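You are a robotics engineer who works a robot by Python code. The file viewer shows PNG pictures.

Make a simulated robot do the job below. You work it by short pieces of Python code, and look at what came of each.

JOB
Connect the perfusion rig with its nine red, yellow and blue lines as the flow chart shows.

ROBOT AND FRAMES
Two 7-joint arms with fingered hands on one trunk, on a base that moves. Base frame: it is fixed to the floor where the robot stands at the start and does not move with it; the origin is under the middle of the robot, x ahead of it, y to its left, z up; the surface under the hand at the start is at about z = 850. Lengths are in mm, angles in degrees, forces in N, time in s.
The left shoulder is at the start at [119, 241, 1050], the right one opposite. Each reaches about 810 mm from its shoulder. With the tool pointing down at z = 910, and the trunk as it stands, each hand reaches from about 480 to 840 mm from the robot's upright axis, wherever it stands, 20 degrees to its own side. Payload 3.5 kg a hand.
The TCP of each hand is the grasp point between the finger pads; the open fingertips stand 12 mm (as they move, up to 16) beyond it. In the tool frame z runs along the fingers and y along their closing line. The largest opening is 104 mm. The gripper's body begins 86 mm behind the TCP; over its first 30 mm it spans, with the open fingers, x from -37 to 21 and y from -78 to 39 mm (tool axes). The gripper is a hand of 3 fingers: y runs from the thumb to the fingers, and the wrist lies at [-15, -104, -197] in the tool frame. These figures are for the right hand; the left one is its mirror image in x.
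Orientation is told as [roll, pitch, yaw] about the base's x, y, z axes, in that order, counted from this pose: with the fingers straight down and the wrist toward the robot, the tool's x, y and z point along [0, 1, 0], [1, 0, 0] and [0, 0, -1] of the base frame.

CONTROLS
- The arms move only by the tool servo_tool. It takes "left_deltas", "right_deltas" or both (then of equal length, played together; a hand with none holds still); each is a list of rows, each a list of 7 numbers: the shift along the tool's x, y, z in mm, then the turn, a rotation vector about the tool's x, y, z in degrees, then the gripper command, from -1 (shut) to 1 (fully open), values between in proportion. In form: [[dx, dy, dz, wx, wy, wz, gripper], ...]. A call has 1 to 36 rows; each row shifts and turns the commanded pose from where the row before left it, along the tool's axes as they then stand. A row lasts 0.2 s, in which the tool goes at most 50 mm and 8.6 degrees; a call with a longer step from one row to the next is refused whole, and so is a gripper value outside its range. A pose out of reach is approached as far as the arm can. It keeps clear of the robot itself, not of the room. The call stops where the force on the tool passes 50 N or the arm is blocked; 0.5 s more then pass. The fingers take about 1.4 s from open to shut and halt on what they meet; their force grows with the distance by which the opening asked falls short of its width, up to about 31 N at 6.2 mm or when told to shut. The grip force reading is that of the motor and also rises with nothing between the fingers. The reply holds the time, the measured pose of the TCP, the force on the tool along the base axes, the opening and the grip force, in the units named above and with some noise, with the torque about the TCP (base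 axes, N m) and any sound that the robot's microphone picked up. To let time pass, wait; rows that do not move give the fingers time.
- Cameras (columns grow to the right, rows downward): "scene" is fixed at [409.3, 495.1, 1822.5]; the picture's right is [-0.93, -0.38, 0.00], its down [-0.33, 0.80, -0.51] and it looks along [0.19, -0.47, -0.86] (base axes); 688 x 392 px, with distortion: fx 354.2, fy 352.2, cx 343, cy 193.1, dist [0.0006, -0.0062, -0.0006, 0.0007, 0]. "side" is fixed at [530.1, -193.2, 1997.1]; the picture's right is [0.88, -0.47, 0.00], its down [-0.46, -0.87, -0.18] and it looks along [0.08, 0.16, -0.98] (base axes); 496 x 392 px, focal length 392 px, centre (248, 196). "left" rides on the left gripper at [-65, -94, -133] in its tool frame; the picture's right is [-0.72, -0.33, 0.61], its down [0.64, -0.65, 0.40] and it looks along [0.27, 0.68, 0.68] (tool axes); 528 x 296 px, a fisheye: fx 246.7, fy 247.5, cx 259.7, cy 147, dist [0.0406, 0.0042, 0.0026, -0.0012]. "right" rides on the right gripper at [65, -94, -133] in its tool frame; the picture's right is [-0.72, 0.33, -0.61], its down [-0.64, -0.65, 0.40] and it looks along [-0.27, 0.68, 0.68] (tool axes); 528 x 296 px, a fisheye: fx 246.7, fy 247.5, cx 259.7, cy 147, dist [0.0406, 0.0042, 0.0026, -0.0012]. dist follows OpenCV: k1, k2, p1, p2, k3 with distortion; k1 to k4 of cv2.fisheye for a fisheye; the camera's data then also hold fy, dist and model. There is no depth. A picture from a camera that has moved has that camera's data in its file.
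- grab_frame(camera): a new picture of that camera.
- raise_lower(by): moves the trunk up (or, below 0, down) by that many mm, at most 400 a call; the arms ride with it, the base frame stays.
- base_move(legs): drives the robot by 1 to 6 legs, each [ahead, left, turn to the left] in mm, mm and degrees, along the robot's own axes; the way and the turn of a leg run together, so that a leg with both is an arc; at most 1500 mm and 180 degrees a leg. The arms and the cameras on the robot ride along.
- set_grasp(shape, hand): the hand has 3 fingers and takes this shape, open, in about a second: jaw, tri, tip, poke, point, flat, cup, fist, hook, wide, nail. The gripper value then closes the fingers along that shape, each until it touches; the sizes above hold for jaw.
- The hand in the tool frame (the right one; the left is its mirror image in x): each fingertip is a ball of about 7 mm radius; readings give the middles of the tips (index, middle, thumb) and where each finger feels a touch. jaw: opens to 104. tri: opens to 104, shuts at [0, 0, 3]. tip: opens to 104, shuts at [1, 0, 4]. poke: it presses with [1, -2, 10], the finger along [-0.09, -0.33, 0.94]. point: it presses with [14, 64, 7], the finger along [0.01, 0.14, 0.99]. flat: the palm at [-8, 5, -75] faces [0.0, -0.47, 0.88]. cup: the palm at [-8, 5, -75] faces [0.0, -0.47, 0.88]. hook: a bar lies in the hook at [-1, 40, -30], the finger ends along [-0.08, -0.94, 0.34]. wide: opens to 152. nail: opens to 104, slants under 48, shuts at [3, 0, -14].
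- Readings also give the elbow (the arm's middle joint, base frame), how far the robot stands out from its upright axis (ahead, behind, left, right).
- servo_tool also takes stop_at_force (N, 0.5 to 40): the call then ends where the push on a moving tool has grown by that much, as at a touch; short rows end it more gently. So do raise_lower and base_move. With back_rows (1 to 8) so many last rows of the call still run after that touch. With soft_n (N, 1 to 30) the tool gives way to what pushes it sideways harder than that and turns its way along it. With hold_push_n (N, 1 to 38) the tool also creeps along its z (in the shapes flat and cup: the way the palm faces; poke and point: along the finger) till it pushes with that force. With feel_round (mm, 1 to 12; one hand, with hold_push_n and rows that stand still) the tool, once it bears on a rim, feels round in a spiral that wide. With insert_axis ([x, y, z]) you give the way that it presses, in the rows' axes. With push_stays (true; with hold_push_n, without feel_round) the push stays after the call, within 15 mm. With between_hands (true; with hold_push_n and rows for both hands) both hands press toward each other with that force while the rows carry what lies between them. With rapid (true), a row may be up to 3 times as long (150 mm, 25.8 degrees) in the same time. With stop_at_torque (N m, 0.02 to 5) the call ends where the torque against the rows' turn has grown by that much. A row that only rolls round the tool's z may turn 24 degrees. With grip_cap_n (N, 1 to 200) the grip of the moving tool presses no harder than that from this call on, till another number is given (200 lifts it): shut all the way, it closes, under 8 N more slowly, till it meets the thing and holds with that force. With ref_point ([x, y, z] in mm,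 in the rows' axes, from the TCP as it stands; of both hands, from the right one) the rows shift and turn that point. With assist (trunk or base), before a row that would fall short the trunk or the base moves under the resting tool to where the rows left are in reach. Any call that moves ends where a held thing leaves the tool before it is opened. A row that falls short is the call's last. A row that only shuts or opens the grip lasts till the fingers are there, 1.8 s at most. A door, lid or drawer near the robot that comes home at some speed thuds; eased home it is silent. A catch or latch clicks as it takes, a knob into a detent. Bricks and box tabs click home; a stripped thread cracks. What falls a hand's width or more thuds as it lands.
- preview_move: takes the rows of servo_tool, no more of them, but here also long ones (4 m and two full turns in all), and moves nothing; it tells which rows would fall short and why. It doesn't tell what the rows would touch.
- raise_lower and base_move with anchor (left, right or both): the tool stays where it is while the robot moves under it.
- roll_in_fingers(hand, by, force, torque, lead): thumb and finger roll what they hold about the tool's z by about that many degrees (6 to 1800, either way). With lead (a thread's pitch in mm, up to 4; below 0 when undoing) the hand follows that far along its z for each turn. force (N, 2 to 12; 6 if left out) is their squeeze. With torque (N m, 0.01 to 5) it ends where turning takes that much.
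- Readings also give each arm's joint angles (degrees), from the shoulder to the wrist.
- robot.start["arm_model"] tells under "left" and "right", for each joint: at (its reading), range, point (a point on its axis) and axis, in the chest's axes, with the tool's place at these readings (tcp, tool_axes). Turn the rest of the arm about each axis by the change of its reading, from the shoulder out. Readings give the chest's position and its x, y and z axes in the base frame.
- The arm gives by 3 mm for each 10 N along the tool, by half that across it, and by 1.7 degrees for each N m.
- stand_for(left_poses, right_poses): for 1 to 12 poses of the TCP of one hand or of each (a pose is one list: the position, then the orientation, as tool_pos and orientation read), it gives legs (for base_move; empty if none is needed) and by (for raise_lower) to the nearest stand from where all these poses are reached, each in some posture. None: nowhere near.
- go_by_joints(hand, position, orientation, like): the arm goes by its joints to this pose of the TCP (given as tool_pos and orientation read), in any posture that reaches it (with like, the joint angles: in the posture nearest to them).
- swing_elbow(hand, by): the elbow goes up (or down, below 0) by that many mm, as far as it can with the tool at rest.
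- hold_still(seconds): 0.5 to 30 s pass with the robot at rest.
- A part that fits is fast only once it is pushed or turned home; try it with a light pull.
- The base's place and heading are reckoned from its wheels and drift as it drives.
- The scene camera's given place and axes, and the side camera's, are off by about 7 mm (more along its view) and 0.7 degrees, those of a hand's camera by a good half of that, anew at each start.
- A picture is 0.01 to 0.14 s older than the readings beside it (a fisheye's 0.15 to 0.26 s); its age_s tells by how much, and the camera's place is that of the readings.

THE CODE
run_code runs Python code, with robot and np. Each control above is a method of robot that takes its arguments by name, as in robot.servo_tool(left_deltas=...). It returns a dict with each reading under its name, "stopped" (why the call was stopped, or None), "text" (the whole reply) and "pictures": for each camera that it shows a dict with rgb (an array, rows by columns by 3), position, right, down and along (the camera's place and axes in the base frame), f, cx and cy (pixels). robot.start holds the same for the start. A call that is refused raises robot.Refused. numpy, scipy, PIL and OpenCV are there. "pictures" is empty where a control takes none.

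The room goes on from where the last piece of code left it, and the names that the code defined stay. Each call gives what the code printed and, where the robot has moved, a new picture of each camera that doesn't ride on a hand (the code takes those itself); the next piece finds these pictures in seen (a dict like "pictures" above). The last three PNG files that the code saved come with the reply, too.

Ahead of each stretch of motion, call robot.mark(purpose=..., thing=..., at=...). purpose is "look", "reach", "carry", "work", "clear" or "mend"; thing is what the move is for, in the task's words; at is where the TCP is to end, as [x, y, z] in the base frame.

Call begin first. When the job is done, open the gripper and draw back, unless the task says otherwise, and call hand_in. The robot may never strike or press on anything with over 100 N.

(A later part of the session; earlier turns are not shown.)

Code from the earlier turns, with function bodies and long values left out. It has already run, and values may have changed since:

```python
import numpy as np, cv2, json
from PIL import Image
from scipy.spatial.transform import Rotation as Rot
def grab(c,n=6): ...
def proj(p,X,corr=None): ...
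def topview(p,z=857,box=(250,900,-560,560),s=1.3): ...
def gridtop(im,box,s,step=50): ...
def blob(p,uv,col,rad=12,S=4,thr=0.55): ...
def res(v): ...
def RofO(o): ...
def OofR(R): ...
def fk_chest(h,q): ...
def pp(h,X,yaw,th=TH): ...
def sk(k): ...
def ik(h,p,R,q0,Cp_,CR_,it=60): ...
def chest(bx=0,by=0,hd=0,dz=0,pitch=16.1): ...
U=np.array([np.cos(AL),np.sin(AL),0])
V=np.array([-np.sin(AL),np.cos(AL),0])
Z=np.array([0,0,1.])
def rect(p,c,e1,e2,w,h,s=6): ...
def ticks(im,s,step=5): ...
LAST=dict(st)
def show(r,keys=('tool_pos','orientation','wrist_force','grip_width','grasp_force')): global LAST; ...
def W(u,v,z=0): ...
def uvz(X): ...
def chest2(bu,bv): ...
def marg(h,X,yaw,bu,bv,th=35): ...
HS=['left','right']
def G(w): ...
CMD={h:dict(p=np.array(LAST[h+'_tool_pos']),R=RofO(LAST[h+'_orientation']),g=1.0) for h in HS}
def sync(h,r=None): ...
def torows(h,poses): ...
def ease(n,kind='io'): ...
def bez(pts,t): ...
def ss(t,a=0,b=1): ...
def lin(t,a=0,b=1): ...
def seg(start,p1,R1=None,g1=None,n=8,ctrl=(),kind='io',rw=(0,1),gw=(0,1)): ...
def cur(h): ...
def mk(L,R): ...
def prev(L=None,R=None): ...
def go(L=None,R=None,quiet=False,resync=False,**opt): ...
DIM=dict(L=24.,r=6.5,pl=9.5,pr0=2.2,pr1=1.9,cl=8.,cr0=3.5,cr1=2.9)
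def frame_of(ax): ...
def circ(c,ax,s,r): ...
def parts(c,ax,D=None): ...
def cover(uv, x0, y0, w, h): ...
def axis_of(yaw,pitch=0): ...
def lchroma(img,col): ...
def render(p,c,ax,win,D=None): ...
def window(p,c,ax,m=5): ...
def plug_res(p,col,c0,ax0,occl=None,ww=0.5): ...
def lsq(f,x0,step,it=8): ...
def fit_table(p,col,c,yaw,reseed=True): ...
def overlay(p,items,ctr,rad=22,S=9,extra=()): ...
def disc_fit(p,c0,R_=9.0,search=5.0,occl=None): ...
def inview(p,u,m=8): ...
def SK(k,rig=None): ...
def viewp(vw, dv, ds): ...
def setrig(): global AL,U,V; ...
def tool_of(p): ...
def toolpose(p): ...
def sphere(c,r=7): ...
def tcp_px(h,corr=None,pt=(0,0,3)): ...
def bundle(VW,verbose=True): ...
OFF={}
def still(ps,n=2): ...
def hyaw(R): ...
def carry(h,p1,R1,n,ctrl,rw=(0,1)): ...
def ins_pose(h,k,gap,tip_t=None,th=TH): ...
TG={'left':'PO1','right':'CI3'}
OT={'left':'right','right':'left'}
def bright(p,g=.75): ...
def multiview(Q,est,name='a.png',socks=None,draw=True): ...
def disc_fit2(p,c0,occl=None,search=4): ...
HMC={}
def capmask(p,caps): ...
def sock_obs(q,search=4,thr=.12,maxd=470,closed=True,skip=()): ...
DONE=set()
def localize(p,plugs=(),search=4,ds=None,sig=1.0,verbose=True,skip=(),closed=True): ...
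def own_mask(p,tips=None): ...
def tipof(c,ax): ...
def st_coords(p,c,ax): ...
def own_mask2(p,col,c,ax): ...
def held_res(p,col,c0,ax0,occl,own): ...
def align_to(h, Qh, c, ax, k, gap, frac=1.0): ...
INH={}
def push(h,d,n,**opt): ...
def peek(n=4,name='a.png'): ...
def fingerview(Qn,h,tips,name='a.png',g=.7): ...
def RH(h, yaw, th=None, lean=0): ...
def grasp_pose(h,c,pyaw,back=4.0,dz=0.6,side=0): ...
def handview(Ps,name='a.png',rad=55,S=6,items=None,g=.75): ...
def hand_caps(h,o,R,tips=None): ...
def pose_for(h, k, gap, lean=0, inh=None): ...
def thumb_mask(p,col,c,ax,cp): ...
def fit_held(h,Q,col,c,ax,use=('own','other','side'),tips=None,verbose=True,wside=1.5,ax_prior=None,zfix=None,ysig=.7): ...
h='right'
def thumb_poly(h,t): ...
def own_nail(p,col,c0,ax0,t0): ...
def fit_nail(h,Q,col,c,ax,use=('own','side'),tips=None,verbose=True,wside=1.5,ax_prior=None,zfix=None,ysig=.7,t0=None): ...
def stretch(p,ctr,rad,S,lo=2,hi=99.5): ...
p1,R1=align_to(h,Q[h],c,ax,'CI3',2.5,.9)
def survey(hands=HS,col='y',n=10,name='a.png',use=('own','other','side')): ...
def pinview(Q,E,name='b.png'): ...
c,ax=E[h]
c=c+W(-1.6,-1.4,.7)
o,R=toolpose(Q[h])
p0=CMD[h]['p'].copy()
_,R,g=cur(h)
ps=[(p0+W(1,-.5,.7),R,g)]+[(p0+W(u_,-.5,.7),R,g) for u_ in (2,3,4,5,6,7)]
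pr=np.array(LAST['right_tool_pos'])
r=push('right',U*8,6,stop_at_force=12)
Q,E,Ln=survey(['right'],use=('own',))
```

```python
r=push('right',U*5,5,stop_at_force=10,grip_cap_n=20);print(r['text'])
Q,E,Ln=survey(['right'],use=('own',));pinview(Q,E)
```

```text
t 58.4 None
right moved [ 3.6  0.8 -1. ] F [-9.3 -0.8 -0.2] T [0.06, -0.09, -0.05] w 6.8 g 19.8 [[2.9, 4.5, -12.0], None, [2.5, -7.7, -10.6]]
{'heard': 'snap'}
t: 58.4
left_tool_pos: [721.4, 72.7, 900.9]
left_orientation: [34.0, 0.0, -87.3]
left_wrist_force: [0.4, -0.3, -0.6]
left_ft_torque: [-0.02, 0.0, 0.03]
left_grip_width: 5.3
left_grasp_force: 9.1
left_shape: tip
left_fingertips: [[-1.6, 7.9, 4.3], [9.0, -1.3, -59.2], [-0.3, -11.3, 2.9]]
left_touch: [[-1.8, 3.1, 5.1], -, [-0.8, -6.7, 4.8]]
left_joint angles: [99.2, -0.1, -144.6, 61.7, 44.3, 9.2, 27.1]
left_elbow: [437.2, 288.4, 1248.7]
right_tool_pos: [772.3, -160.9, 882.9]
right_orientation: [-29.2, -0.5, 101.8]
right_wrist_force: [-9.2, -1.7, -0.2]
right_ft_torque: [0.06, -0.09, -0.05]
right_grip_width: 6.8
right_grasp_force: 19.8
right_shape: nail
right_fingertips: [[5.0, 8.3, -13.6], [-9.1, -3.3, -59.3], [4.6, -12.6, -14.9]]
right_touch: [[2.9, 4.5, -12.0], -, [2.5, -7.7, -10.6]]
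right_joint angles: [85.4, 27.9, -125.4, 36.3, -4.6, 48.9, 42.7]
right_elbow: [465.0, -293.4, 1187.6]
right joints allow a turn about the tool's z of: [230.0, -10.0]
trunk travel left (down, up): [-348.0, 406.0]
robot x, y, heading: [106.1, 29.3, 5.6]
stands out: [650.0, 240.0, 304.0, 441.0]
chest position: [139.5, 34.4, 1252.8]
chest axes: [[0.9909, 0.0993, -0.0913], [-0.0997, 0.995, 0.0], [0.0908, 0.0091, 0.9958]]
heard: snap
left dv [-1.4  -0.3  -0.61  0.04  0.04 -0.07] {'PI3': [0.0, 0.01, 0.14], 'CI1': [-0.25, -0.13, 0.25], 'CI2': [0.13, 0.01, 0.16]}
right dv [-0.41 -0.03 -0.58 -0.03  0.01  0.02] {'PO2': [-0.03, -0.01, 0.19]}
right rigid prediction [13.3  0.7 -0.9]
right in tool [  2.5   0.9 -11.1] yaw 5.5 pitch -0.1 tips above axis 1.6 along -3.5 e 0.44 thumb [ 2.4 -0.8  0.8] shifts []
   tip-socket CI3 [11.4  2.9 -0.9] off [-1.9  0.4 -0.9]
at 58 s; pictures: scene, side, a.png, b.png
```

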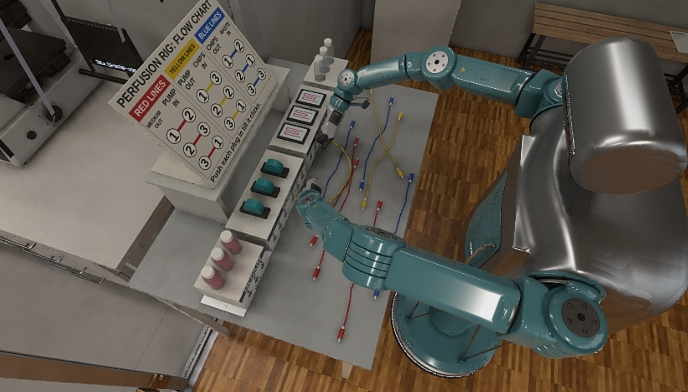

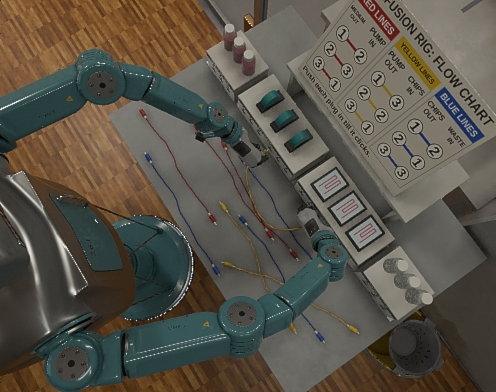

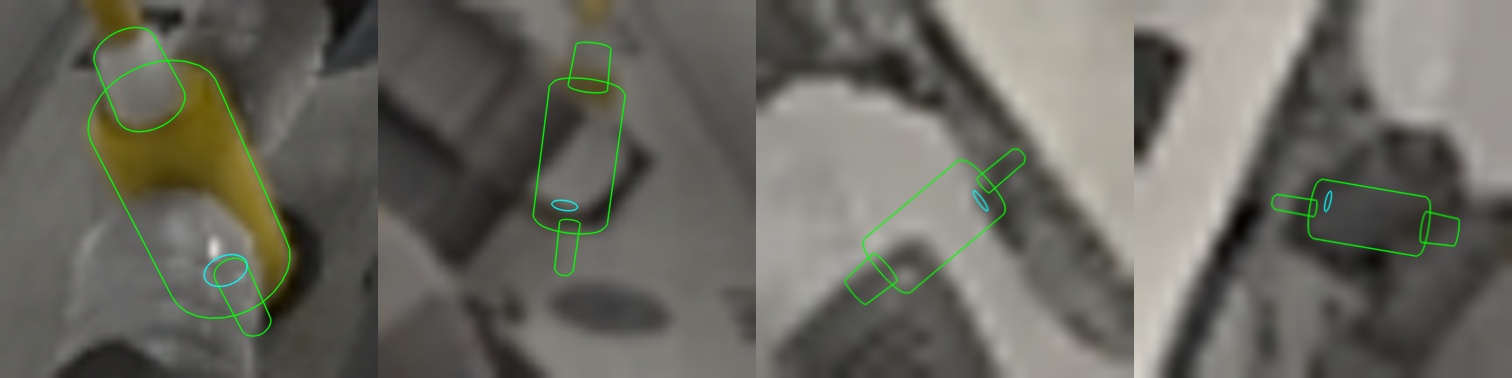

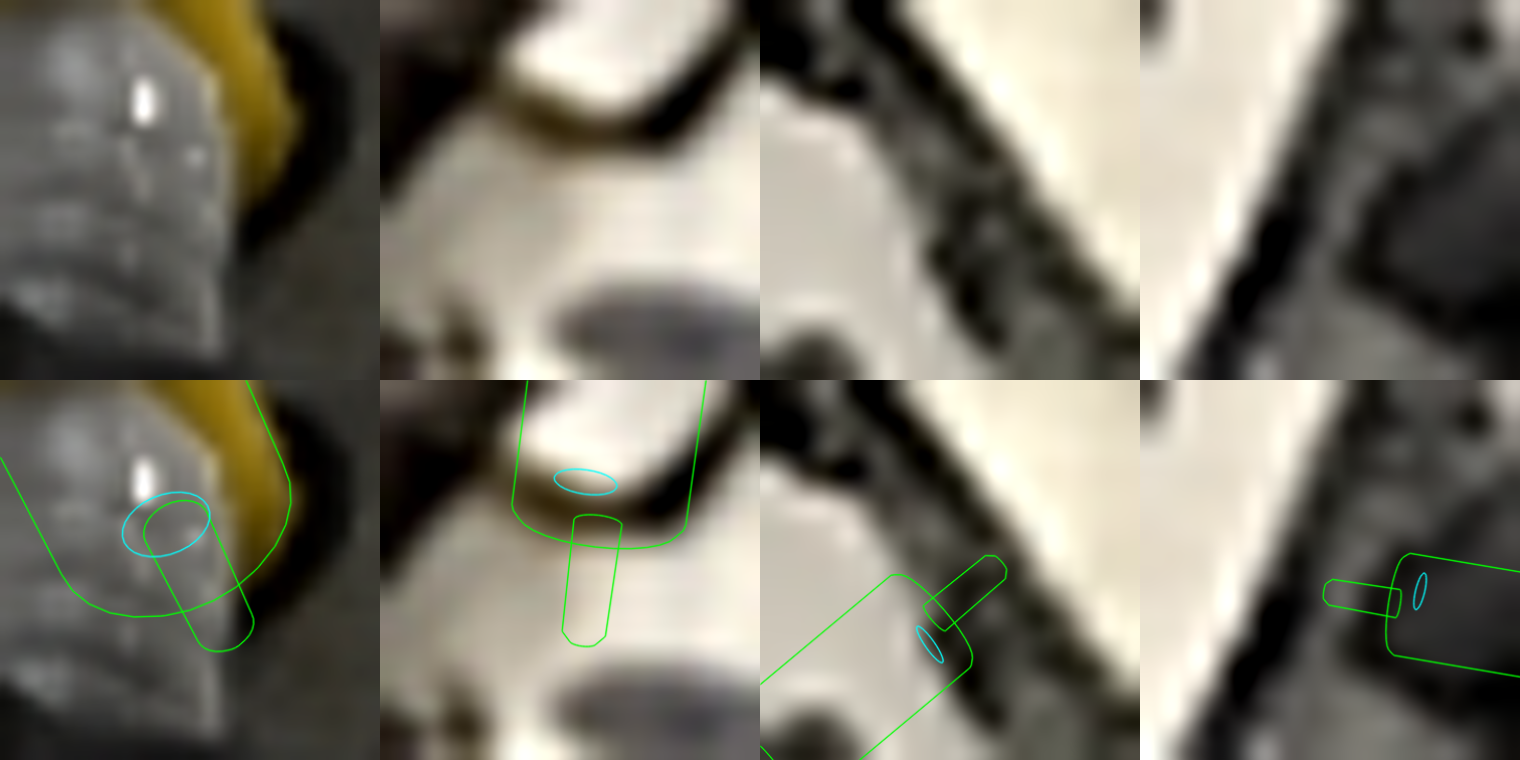

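```python
ps=still(seg(cur(h),CMD[h]['p']-U*7.5,n=3,kind='lin'),2)
r=go(None,ps);print(uvz(r['right_mean force']).round(1));show(r,('fingertips','touch'))
DONE.add('CI3')
Pc={c:grab(c,8) for c in HS};Lc={k:localize(Pc[k],[]) for k in HS};Qc={k:Lc[k]['q'] for k in HS}
o,R=toolpose(Qc[h]);c,ax=fit_nail(h,Qc,'y',SK('CI3')-U*12,U.copy(),('own',));print(uvz(tipof(c,ax)-SK('CI3')).round(1));multiview(Qc,{h:(SK('CI3')-U*11.9,U)},'a.png',TG)
```

```text
t 59.5 stopped: None
  left [[722.3, 71.9, 898.3], [33.9, -0.1, -87.3], [0.0, 0.4, -0.2], 5.3, 9.0]
  right [[771.9, -161.0, 883.6], [-29.6, -0.5, 101.5], [2.6, 0.7, -4.0], 6.3, 20.0]
  extra {'left_mean force': [0.22, -0.03, 0.06], 'left_touch': [[-1.8, 3.7, 4.9], None, [-1.5, -7.0, 5.9]], 'right_mean force': [2.59, 0.24, -3.41], 'right_touch': [[3.4, 5.0, -11.7], None, [2.1, -6.9, -10.4]], "right joints allow a turn about the tool's z of": [240.0, -20.0]}
[ 2.6 -0.  -3.4]
t 59.5 stopped: None
  left [[[-1.6, 7.9, 4.3], [9.0, -1.3, -59.2], [-0.3, -11.3, 2.9]], [[-1.8, 3.7, 4.9], None, [-1.5, -7.0, 5.9]]]
  right [[[5.0, 8.3, -13.6], [-9.1, -3.3, -59.3], [3.5, -11.6, -14.5]], [[3.4, 5.0, -11.7], None, [2.1, -6.9, -10.4]]]
  extra {'left_mean force': [0.22, -0.03, 0.06], 'left_touch': [[-1.8, 3.7, 4.9], None, [-1.5, -7.0, 5.9]], 'right_mean force': [2.59, 0.24, -3.41], 'right_touch': [[3.4, 5.0, -11.7], None, [2.1, -6.9, -10.4]], "right joints allow a turn about the tool's z of": [240.0, -20.0]}
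left dv [-1.92 -0.06 -0.34  0.1   0.04 -0.13] {'PI3': [-0.01, 0.02, 0.15], 'CI1': [-0.3, -0.13, 0.25], 'CI2': [0.14, -0.02, 0.13]}
right dv [-0.76  0.13  0.04  0.03  0.01  0.04] {'PO1': [0.17, -0.01, 0.18], 'PO2': [-0.11, -0.02, 0.16]}
right in tool [ 1.1  1.8 -9.6] yaw -4.7 pitch 5.9 tips above axis 2.7 along -3.9 e 0.54 thumb [ 1.6 -0.8  0.1] shifts []
[12.  -0.2  0.7]
at 60 s; pictures: scene, side, a.png
```

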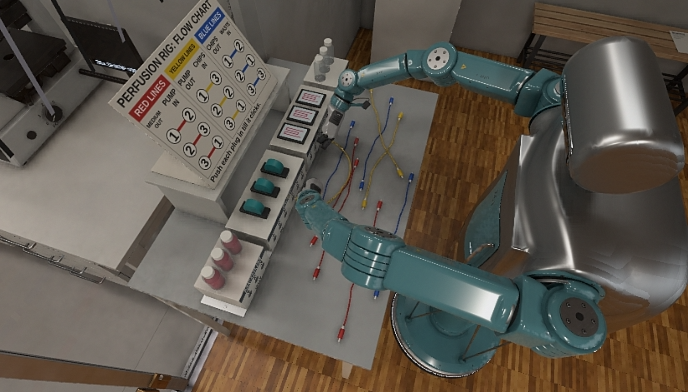

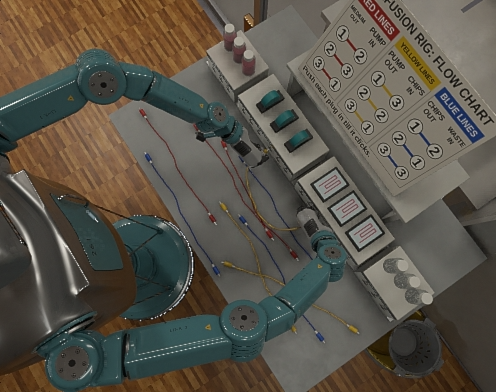

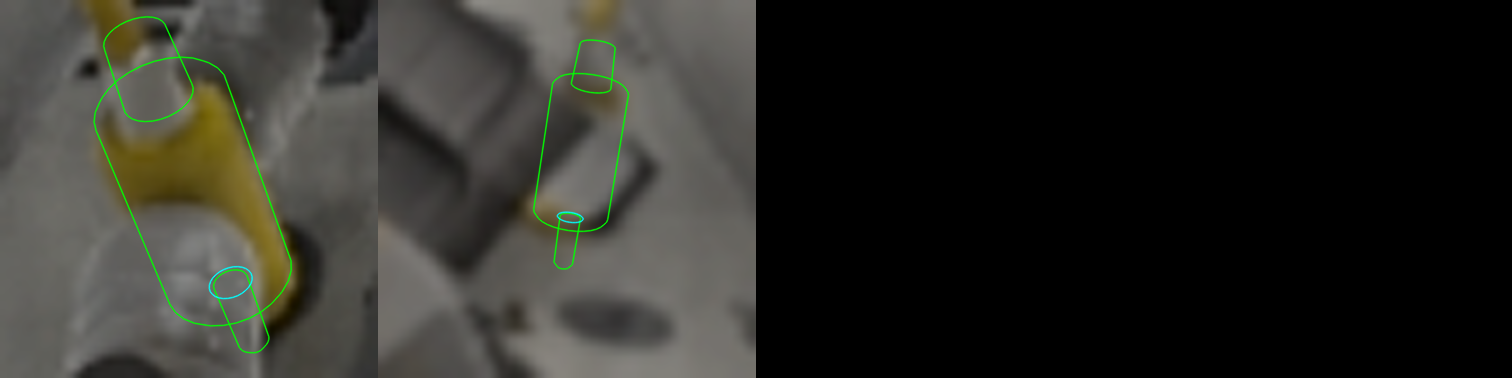

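```python
h='right';p,R,g=cur(h);p=p+U*1.5-Z*1
robot.mark(purpose='clear',thing='yellow plug in chips IN 3',at=(p+W(-15,0,30)).tolist())
ps=[(p,R,G(24))]+seg((p,R,G(24)),p+W(-15,0,30),RH(h,95.8,35),n=4,ctrl=[p+Z*20])
r=go(None,ps);INH.pop('right')
h='left';robot.mark(purpose='mend',thing='left yellow plug, seat it deeper in the fingers',at=(CMD[h]['p']+W(-8,0,-38)).tolist())
p=CMD[h]['p'];ps=seg(cur(h),p+W(-8,0,-33),RH(h,-85.8,35),n=5,ctrl=[p+W(-8,0,-8)])
r=go(ps,None)
p,R,g=cur(h);down=(R.T@-Z).tolist()
r=go([(p,R,g)]*8,None,hold_push_n=8,insert_axis=down,grip_cap_n=2,resync=True);show(r,('fingertips','touch'))
Pc={c:grab(c,6) for c in ['left','right','side','scene']};Qc=dict(Pc)
for k in HS: Qc[k]=localize(Pc[k],[],closed=k=='left')['q']
o,R=toolpose(Qc[h]);c,ax=fit_held(h,Qc,'y',o+R@[-1,-1.5,5],U.copy(),('own','other','side'));print(uvz(c),uvz(o));multiview(Qc,{h:(c,ax)},'a.png')
Image.fromarray(np.hstack([overlay(bright(Qc[k]),[(SK('CI3')-U*11.9,U)],proj(Qc[k],SK('CI3')-U*12),rad,int(250/rad)) for k,rad in (('right',25),('left',10),('side',10))])).save('b.png')
```

```text
t 61.0 stopped: None
  left [[722.1, 72.1, 900.4], [34.1, -0.2, -87.3], [0.3, 0.1, 0.0], 4.9, 8.6]
  right [[756.2, -161.4, 913.5], [-34.9, 0.1, 95.8], [-0.7, -0.1, 1.0], 24.0, 0.0]
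  extra {'left_touch': [[-1.8, 3.9, 5.5], None, [-2.1, -7.1, 4.9]], "right joints allow a turn about the tool's z of": [290.0, -230.0]}
t 62.4 stopped: None
  left [[715.3, 72.9, 866.3], [34.8, -0.2, -85.9], [0.1, -0.6, 0.0], 4.9, 9.2]
  right [[756.3, -161.3, 913.3], [-34.8, 0.0, 95.8], [-0.7, 0.7, 0.1], 24.0, 0.0]
  extra {'left_touch': [[-2.4, 3.7, 5.4], None, [-1.5, -6.6, 5.0]], "left joints allow a turn about the tool's z of": [0.0, -90.0]}
t 64.4 stopped: None
  left [[714.7, 71.3, 863.2], [35.0, -0.4, -85.7], [-1.1, 1.2, 6.3], 7.9, 2.3]
  right [[755.8, -161.2, 913.7], [-34.9, 0.2, 95.9], [0.7, -0.4, 0.7], 24.0, 0.0]
  extra {'left_mean force': [-1.23, 0.57, 6.27], 'left_touch': [[-2.4, 3.8, 4.6], None, [-0.7, -8.4, 5.1]], 'right_mean force': [0.01, 0.16, 0.12], "left joints allow a turn about the tool's z of": [0.0, -90.0]}
t 64.4 stopped: None
  left [[[-0.7, 9.0, 3.9], [8.7, -3.4, -51.8], [-0.4, -13.5, 3.2]], [[-2.4, 3.8, 4.6], None, [-0.7, -8.4, 5.1]]]
  right [[[1.4, 19.4, -14.0], [-9.3, -3.5, -48.1], [2.2, -19.5, -14.9]], None]
  extra {'left_mean force': [-1.23, 0.57, 6.27], 'left_touch': [[-2.4, 3.8, 4.6], None, [-0.7, -8.4, 5.1]], 'right_mean force': [0.01, 0.16, 0.12], "left joints allow a turn about the tool's z of": [0.0, -90.0]}
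left dv [-1.16  0.37  0.42  0.08  0.   -0.11] {'PI3': [-0.05, 0.06, 0.25], 'CO1': [0.14, -0.19, 0.25]}
right dv [-0.87 -0.44  0.25  0.    0.01 -0.08] {'PI2': [-0.14, 0.02, 0.27], 'PI3': [0.06, 0.09, 0.14], 'PO1': [-0.04, -0.03, 0.14], 'PO2': [-0.07, 0.03, 0.14], 'PO3': [0.04, -0.04, 0.12], 'CI1': [0.1, 0.08, 0.31], 'CI2': [0.26, -0.16, 0.25], 'CO1': [-0.1, 0.04, 0.18]}
left in tool [-0.6 -2.9  7. ] yaw -0.7 pitch -0.7 tips above axis 2.9 along -2.0 e 0.51 shifts [-1.3  -1.15  0.06 -0.02  0.11 -0.04]
[7.24240607e+02 6.53627453e-01 8.56737077e+02] [720.65187039  -2.12072546 862.84784184]
at 64 s; pictures: scene, side, a.png, b.png
```

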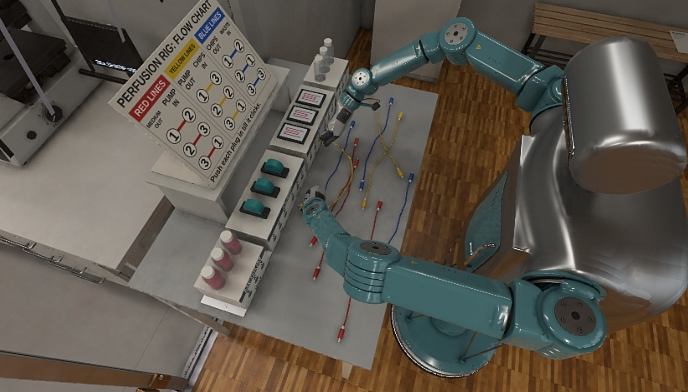

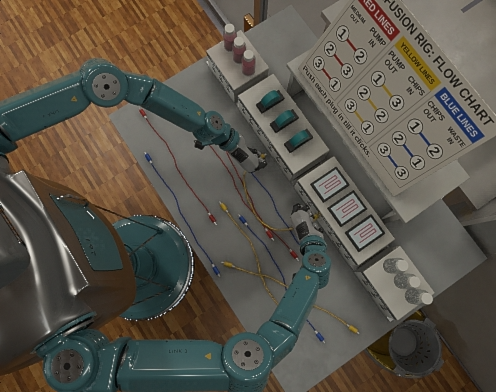

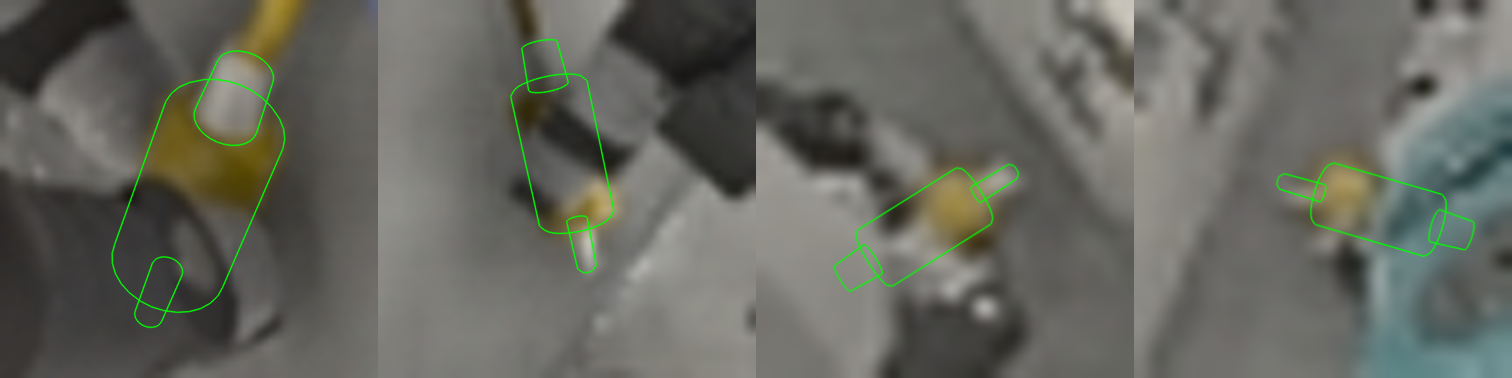

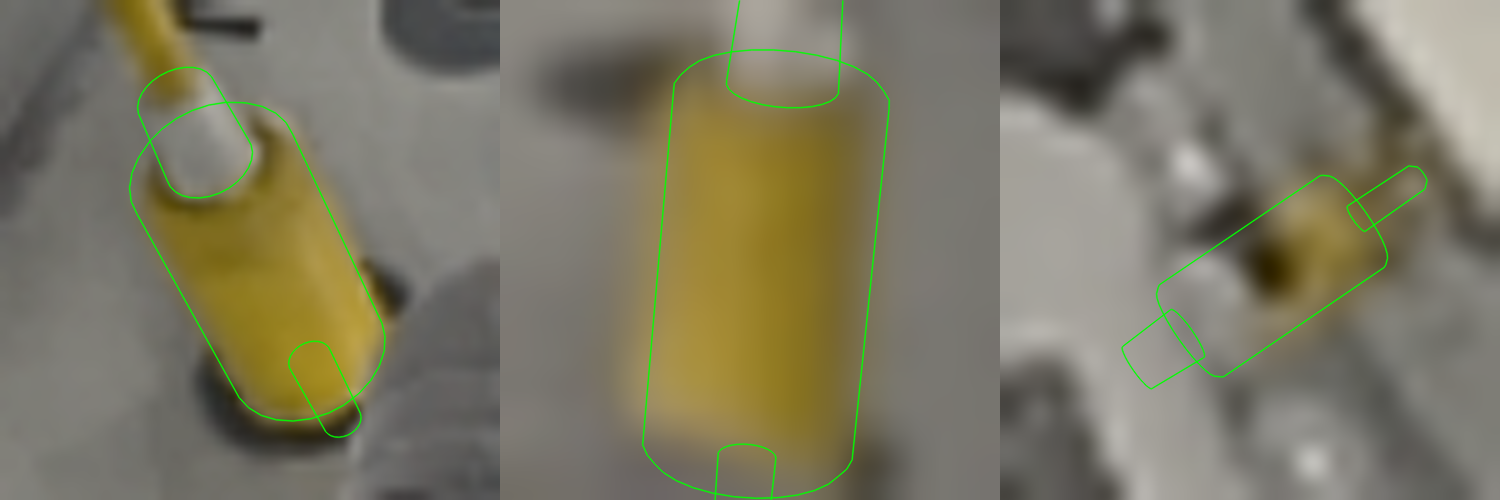

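```python
p,R,g=cur(h);down=(R.T@-Z).tolist()
r=go([(p,R,G(16))]*6,None,hold_push_n=6,insert_axis=down,grip_cap_n=10,resync=True);show(r,('fingertips','touch'))
Pc={c:grab(c,4) for c in ['left','right','side','scene']};Qc=dict(Pc)
for k in HS: Qc[k]=localize(Pc[k],[],closed=k=='left',verbose=False)['q']
o,R=toolpose(Qc[h]);c,ax=fit_held(h,Qc,'y',o+R@[-1,-1.5,5],U.copy(),('own','other','side'));print(uvz(c),uvz(o));multiview(Qc,{h:(c,ax)},'a.png')
```

```text
t 66.6 stopped: None
  left [[715.7, 72.1, 861.4], [34.8, -0.4, -85.8], [-0.8, 2.1, 5.3], 15.3, 0.0]
  right [[756.0, -161.2, 913.6], [-34.9, 0.1, 95.9], [0.0, -0.6, 0.3], 24.0, 0.1]
  extra {'left_mean force': [-0.47, 1.21, 4.03], 'left_touch': [[-2.4, 15.6, 12.5], None, [-1.7, -18.7, 11.6]], 'right_mean force': [-0.16, 0.07, -0.01], "left joints allow a turn about the tool's z of": [0.0, -90.0]}
t 66.6 stopped: None
  left [[[0.4, 13.5, 3.9], [8.5, -3.4, -51.4], [0.9, -17.2, 4.1]], [[-2.4, 15.6, 12.5], None, [-1.7, -18.7, 11.6]]]
  right [[[1.4, 19.4, -14.0], [-9.3, -3.5, -48.1], [2.2, -19.5, -14.9]], None]
  extra {'left_mean force': [-0.47, 1.21, 4.03], 'left_touch': [[-2.4, 15.6, 12.5], None, [-1.7, -18.7, 11.6]], 'right_mean force': [-0.16, 0.07, -0.01], "left joints allow a turn about the tool's z of": [0.0, -90.0]}
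left in tool [-0.7 -3.3  4.5] yaw 19.1 pitch -2.4 tips above axis 1.2 along 0.2 e 0.48 shifts [-0.3  -0.25  0.01 -0.02 -0.1   0.04]
[725.09965933   1.13075196 856.93889929] [722.99901944  -2.11333881 861.03371523]
at 67 s; pictures: scene, side, a.png
```

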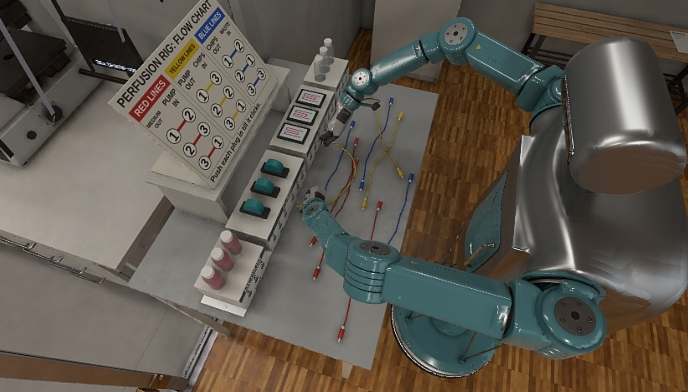

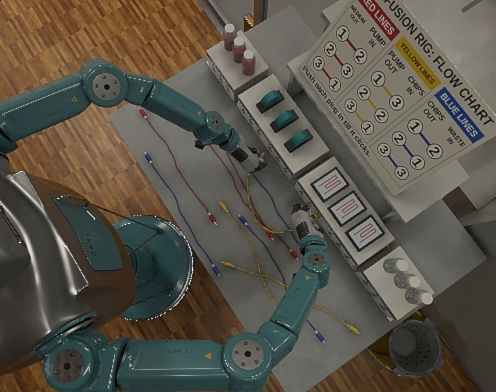

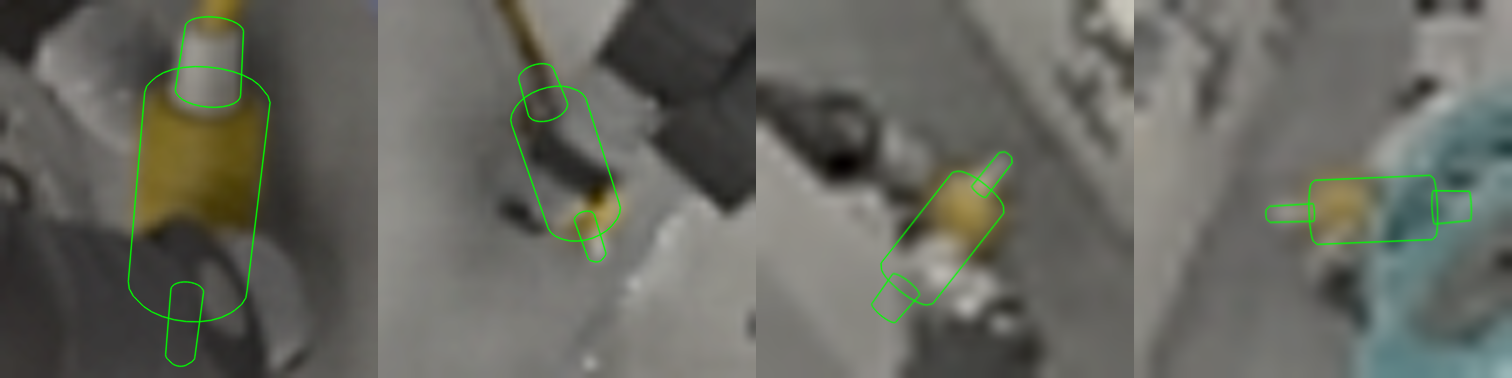

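```python
p,R,g=cur(h);dR=Rot.from_euler('z',15,degrees=True).as_matrix();pm=o+R@[0.5,-1.8,4];newo=c-ax*2.0;newo[2]=pm[2]
p1=p+(newo-dR@(pm-o))-o;R1=dR@R;print(uvz(p1-p))
ps=seg(cur(h),p1+Z*.8,R1,n=2,kind='lin');r=go(ps,None)
p,R,g=cur(h);down=(R.T@-Z).tolist()
r=go([(p,R,g)]*2+[(p,R,-1)]*3,None,hold_push_n=6,insert_axis=down,grip_cap_n=10,resync=True);show(r,('fingertips','touch'))
p1=W(712,-2,895)-OFF[h]
robot.mark(purpose='carry',thing='yellow plug to pump OUT 1',at=p1.tolist())
r=go(still(seg(cur(h),p1,RH(h,-84.2,35),n=6,ctrl=[CMD[h]['p']+Z*22]),2),None);show(r,('fingertips','touch'))
INH[h]=(np.array([0,-1.5,6.5]),RH(h,-84.2,35).T@U)
Q,E,Ln=survey(['left']);pinview(Q,E)
```

```text
[-1.99561484e+00  2.34910773e-01  1.13686838e-13]
t 67.5 stopped: None
  left [[711.4, 71.4, 863.4], [35.0, -0.3, -71.1], [-0.8, -0.9, 2.6], 15.7, 0.1]
  right [[756.1, -161.4, 913.4], [-34.9, 0.0, 95.9], [0.2, -0.1, 0.0], 24.0, 0.0]
  extra {'left_touch': [[-2.7, 17.7, 13.2], None, [-3.6, -19.0, 12.0]], "left joints allow a turn about the tool's z of": [10.0, -100.0]}
t 69.2 stopped: None
  left [[713.5, 71.8, 862.4], [35.2, -0.6, -71.3], [1.5, -2.0, 6.3], 7.8, 10.4]
  right [[756.0, -161.5, 913.5], [-34.9, 0.0, 95.9], [0.3, -0.8, 0.7], 24.0, 0.1]
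  extra {'left_mean force': [0.36, -1.9, 5.55], 'left_touch': [[-2.1, 9.3, 7.8], None, [-0.3, -5.0, 2.5]], 'right_mean force': [-0.06, 0.01, 0.15], "left joints allow a turn about the tool's z of": [10.0, -100.0]}
t 69.2 stopped: None
  left [[[-1.3, 10.5, 4.9], [9.5, -3.2, -52.0], [-0.4, -10.7, 1.9]], [[-2.1, 9.3, 7.8], None, [-0.3, -5.0, 2.5]]]
  right [[[1.4, 19.4, -14.0], [-9.3, -3.5, -48.1], [2.2, -19.5, -14.9]], None]
  extra {'left_mean force': [0.36, -1.9, 5.55], 'left_touch': [[-2.1, 9.3, 7.8], None, [-0.3, -5.0, 2.5]], 'right_mean force': [-0.06, 0.01, 0.15], "left joints allow a turn about the tool's z of": [10.0, -100.0]}
t 70.9 stopped: None
  left [[705.0, 71.4, 892.9], [34.6, 0.6, -84.0], [-0.5, -1.1, 0.1], 5.8, 4.0]
  right [[756.3, -161.3, 913.4], [-34.9, 0.0, 95.9], [0.7, 0.2, -0.6], 24.0, 0.1]
  extra {'left_mean force': [0.2, -0.21, -0.25], 'left_touch': [[-1.8, 4.8, 3.7], None, [0.6, -7.3, 2.8]], 'right_mean force': [0.01, -0.01, 0.01], "left joints allow a turn about the tool's z of": [0.0, -120.0]}
t 70.9 stopped: None
  left [[[-0.8, 10.4, 5.2], [8.0, -3.8, -56.5], [-0.7, -12.5, 2.7]], [[-1.8, 4.8, 3.7], None, [0.6, -7.3, 2.8]]]
  right [[[1.4, 19.4, -14.0], [-9.3, -3.5, -48.1], [2.2, -19.5, -14.9]], None]
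  extra {'left_mean force': [0.2, -0.21, -0.25], 'left_touch': [[-1.8, 4.8, 3.7], None, [0.6, -7.3, 2.8]], 'right_mean force': [0.01, -0.01, 0.01], "left joints allow a turn about the tool's z of": [0.0, -120.0]}
left dv [-0.79  0.49 -0.76 -0.18  0.02  0.14] {'PI3': [0.09, 0.03, 0.14], 'PO1': [-0.13, -0.22, 0.25], 'CI2': [-0.13, 0.04, 0.25], 'CO1': [-0.12, 0.17, 0.25]}
right dv [-0.72 -0.6   0.07  0.    0.01 -0.07] {'PI3': [-0.01, 0.17, 0.12], 'PO1': [0.05, -0.04, 0.18], 'PO2': [-0.05, -0.07, 0.12], 'PO3': [0.05, -0.08, 0.13], 'CI1': [0.06, 0.12, 0.31], 'CO1': [-0.04, 0.03, 0.19]}
left rigid prediction [-18.5   0.5  -5.6]
left in tool [ 2.2 -1.5  6.9] yaw -0.8 pitch -1.3 tips above axis 0.6 along -4.1 e 0.61 shifts [-0.96 -0.47 -0.03 -0.   -0.44 -0.22]
   tip-socket PO1 [-16.5   0.1  -5.1] off [ 2.  -1.5 -4. ]
at 71 s; pictures: scene, side, a.png, b.png
```

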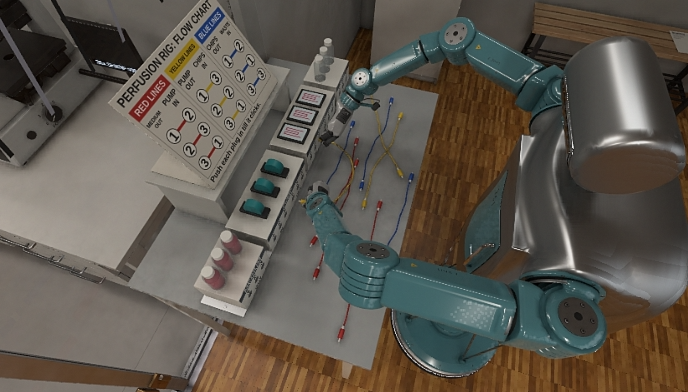

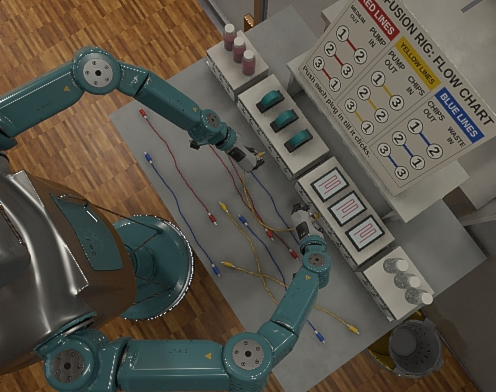

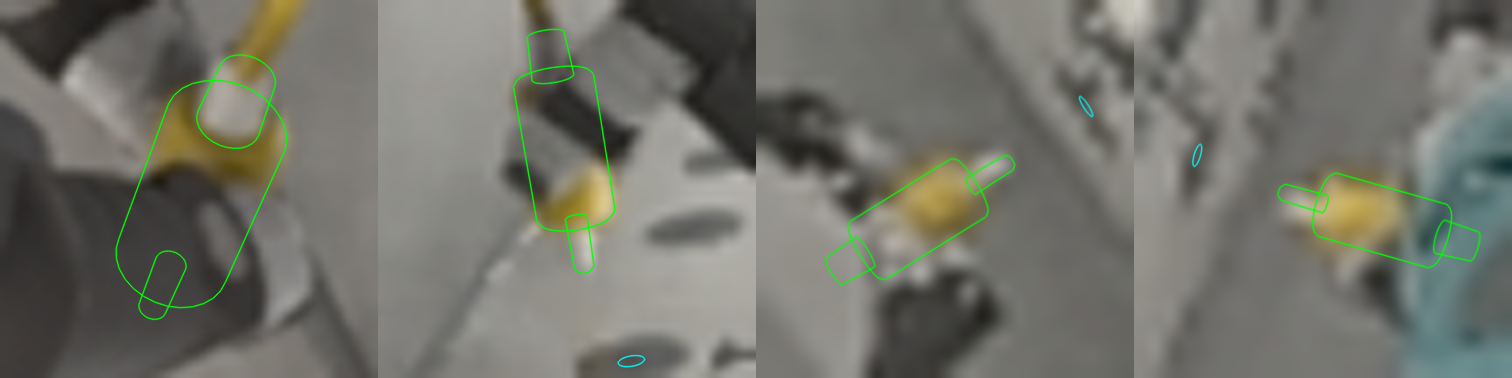

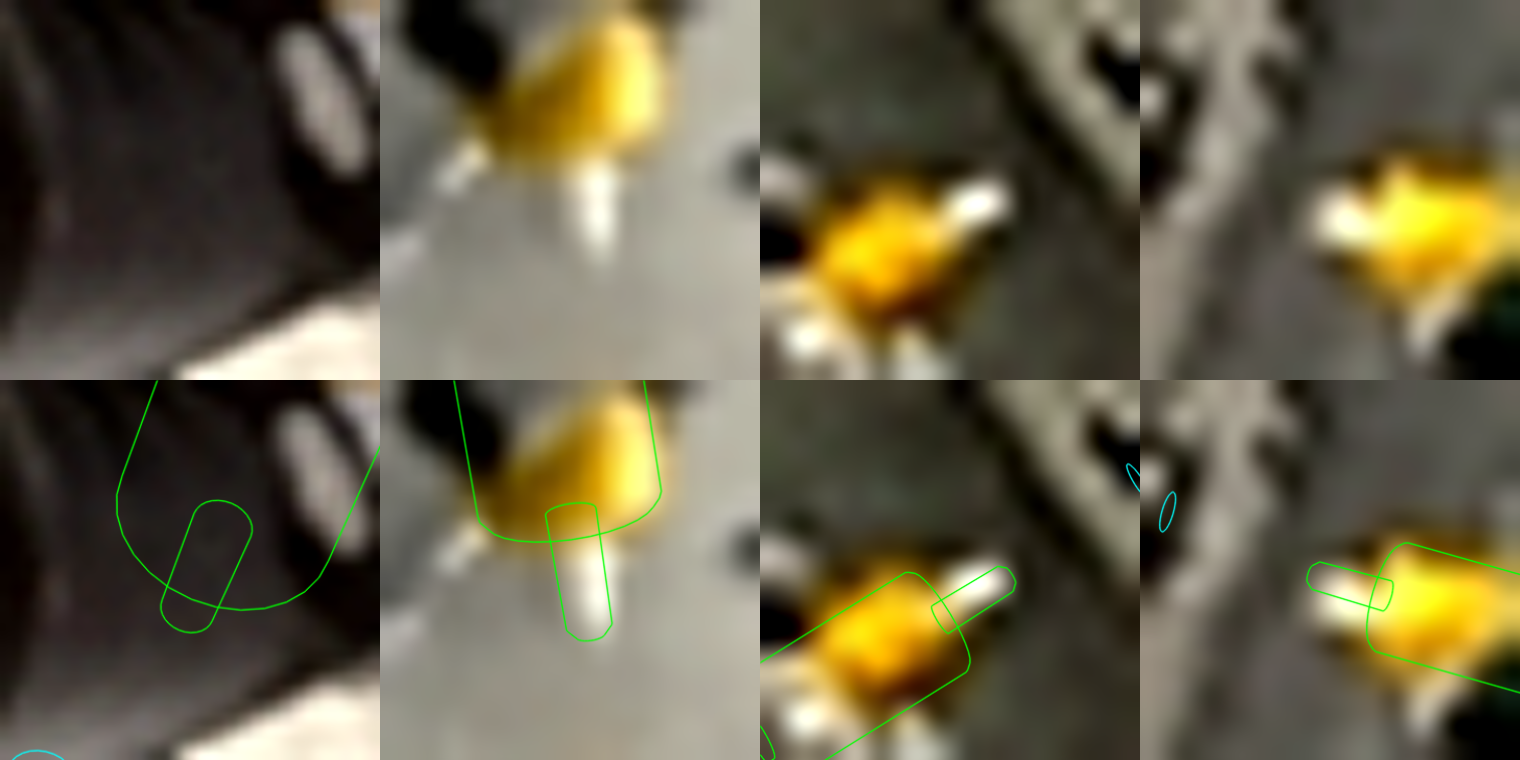

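```python
def lsq2(f,x0,step,it=8):
    x=np.array(x0,float);step=np.array(step,float)*np.ones(len(x));g=lambda x:np.concatenate(f(x))
    for i in range(it):
        a,b=f(x);r=np.r_[a,b];J=np.stack([(g(x+np.eye(len(x))[j]*step[j])-g(x-np.eye(len(x))[j]*step[j]))/2 for j in range(len(x))],1)
        w=np.r_[1/np.sqrt(1+(a/2.5)**2),np.ones(len(b))];Jw=J*w[:,None]
        d=-np.linalg.solve(Jw.T@J+1e-3*np.eye(len(x)),Jw.T@r);d*=min(1,6/(np.abs(d).max()+1e-9));x=x+d*step
        if np.abs(d).max()<0.05: break
    return x,np.sqrt(np.mean(f(x)[0]**2))
def fit_held(h,Q,col,c,ax,use=('own','other','side'),tips=None,verbose=True,wside=1.5,ax_prior=None,ysig=1.0,sside=.1):
    o,R=toolpose(Q[h]);cp=hand_caps(h,o,R,tips);hL=DIM['L']/2;ax_prior=U if ax_prior is None else ax_prior
    tp=tips or LAST[h+'_fingertips'];ym=(tp[0][1]+tp[2][1])/2
    for it in range(3):
        fs=[]
        for u_ in use:
            cam={'own':h,'other':OT[h]}.get(u_,u_)
            if cam not in Q: continue
            p=Q[cam]
            if u_=='own': oc=own_mask2(p,col,c,ax)
            elif u_=='other': oc=capmask(p,cp['index']+cp['mid'][:1])|HMC[cam]
            else:
                s,t,k=st_coords(p,c,ax);oc=s<k*(4 if u_=='side' else 6)
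            f=held_res(p,col,c,ax,oc,u_=='own')
            if f: fs.append((u_,f))
        a0,e1,e2=frame_of(ax);nf=len(fs)
        def axx(a,b): v=a0+np.radians(a)*e1+np.radians(b)*e2;return v/np.linalg.norm(v)
        def F(x):
            cc,aa=c+x[:3],axx(x[3],x[4]);r=[];pr=[]
            for i,(u_,f) in enumerate(fs):
                d=x[5+4*i:7+4*i];d2=x[7+4*i:9+4*i]
                if u_=='own':
                    a2=axx(x[3]+d2[0]*10,x[4]+d2[1]*10);r.append(f(cc-aa*hL+a2*hL,a2,d)*.6);pr+=[d2*10/8,d/.5]
                else: r.append(f(cc,aa,d)*(1 if u_=='other' else wside));pr+=[d/{'other':.1,'side':sside}.get(u_,.2),d2]
            pr.append([((R.T@(cc-o))[1]-ym)/ysig]);pr.append((aa-ax_prior)*57/8)
            return np.concatenate(r),np.concatenate(pr)
        x,e=lsq2(F,np.zeros(5+4*nf),[.25,.25,.25,1,1]+[.1]*(4*nf),6);c,ax=c+x[:3],axx(x[3],x[4])
        if np.abs(x[:3]).max()<.15: break
    tm=o+R@(np.array(tp[0])+tp[2])/2;d=tm-c;d_ax=d@ax;dd=(d-ax*d_ax)@np.cross(np.cross(ax,Z),ax)
    if verbose: print(h,'in tool',(R.T@(c-o)).round(1),'yaw',np.degrees(np.arctan2(ax@V,ax@U)).round(1),'pitch',np.degrees(np.arcsin(ax[2])).round(1),'tips above axis',round(dd,1),'along',round(d_ax,1),'e',round(e,2),'shifts',x[5:].reshape(-1,4)[:,:2].ravel().round(2))
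    return c,ax
for use in [('own','other','side','scene'),('own','other','side')]:
    c,ax=fit_held(h,Q,'y',*E[h],use);print(uvz(tipof(c,ax)-SK('PO1')).round(1))
o,R=toolpose(Q[h]);INH[h]=(R.T@(c-o),R.T@ax)
p1,R1=align_to(h,Q[h],c,ax,'PO1',2.5,.8);print(uvz(p1-CMD[h]['p']))
r=go(still(seg(cur(h),p1,R1,n=4,ctrl=[p1-U*6]),2),None,grip_cap_n=14);show(r,('fingertips','touch'))
Q,E,Ln=survey(['left'],use=('own','other'));pinview(Q,E)
```

```text
left in tool [ 2.1 -2.   7.1] yaw 2.6 pitch -3.0 tips above axis 0.7 along -4.2 e 0.82 shifts [ 0.28  0.13  0.07  0.12 -0.23  0.06  0.09 -0.04]
[-16.5   1.9  -5.9]
left in tool [ 2.  -1.9  7.1] yaw -0.0 pitch -0.9 tips above axis 0.9 along -4.1 e 0.66 shifts [-0.59 -0.21 -0.02  0.12 -0.31 -0.08]
[-16.5   0.8  -5.2]
[13.91000347 -0.84024889  4.84162299]
t 72.2 stopped: None
  left [[719.0, 73.1, 896.7], [35.7, 0.2, -83.9], [0.9, 0.8, 1.1], 8.0, 6.3]
  right [[756.3, -161.4, 913.4], [-34.9, 0.0, 95.9], [0.3, 0.5, -0.4], 24.0, 0.0]
  extra {'left_mean force': [0.08, 0.0, -0.07], 'left_touch': [[-1.2, 6.4, 3.7], None, [-0.4, -6.0, 1.8]], 'right_mean force': [0.22, 0.34, -0.01], "left joints allow a turn about the tool's z of": [0.0, -110.0]}
t 72.2 stopped: None
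  left [[[-1.5, 11.1, 4.2], [8.3, -2.0, -57.6], [-0.7, -12.5, 2.7]], [[-1.2, 6.4, 3.7], None, [-0.4, -6.0, 1.8]]]
  right [[[1.4, 19.4, -14.0], [-9.3, -3.5, -48.1], [2.2, -19.5, -14.9]], None]
  extra {'left_mean force': [0.08, 0.0, -0.07], 'left_touch': [[-1.2, 6.4, 3.7], None, [-0.4, -6.0, 1.8]], 'right_mean force': [0.22, 0.34, -0.01], "left joints allow a turn about the tool's z of": [0.0, -110.0]}
left dv [-2.9   0.37 -0.45  0.01  0.04 -0.12] {'PI3': [0.01, 0.02, 0.16], 'CI1': [-0.2, 0.06, 0.25], 'CI2': [0.09, -0.03, 0.12], 'CO1': [-0.16, -0.14, 0.25]}
right dv [-0.39 -0.22  0.09  0.01  0.   -0.  ] {'PI3': [0.42, 0.08, 0.4], 'PO1': [0.01, 0.03, 0.2], 'PO2': [-0.28, 0.06, 0.17], 'PO3': [0.06, -0.07, 0.12], 'CI1': [0.13, 0.09, 0.32], 'CO1': [-0.02, 0.01, 0.18]}
left rigid prediction [-2.9  1.3  0.3]
left in tool [ 2.1 -0.7  7.4] yaw 6.6 pitch -0.8 tips above axis 1.3 along -4.9 e 0.66 shifts [ 0.21 -0.1   0.01  0.  ]
   tip-socket PO1 [-2.8  2.6 -0.3] off [ 1.4 -0.2 -3.8]
at 72 s; pictures: scene, side, a.png, b.png
```

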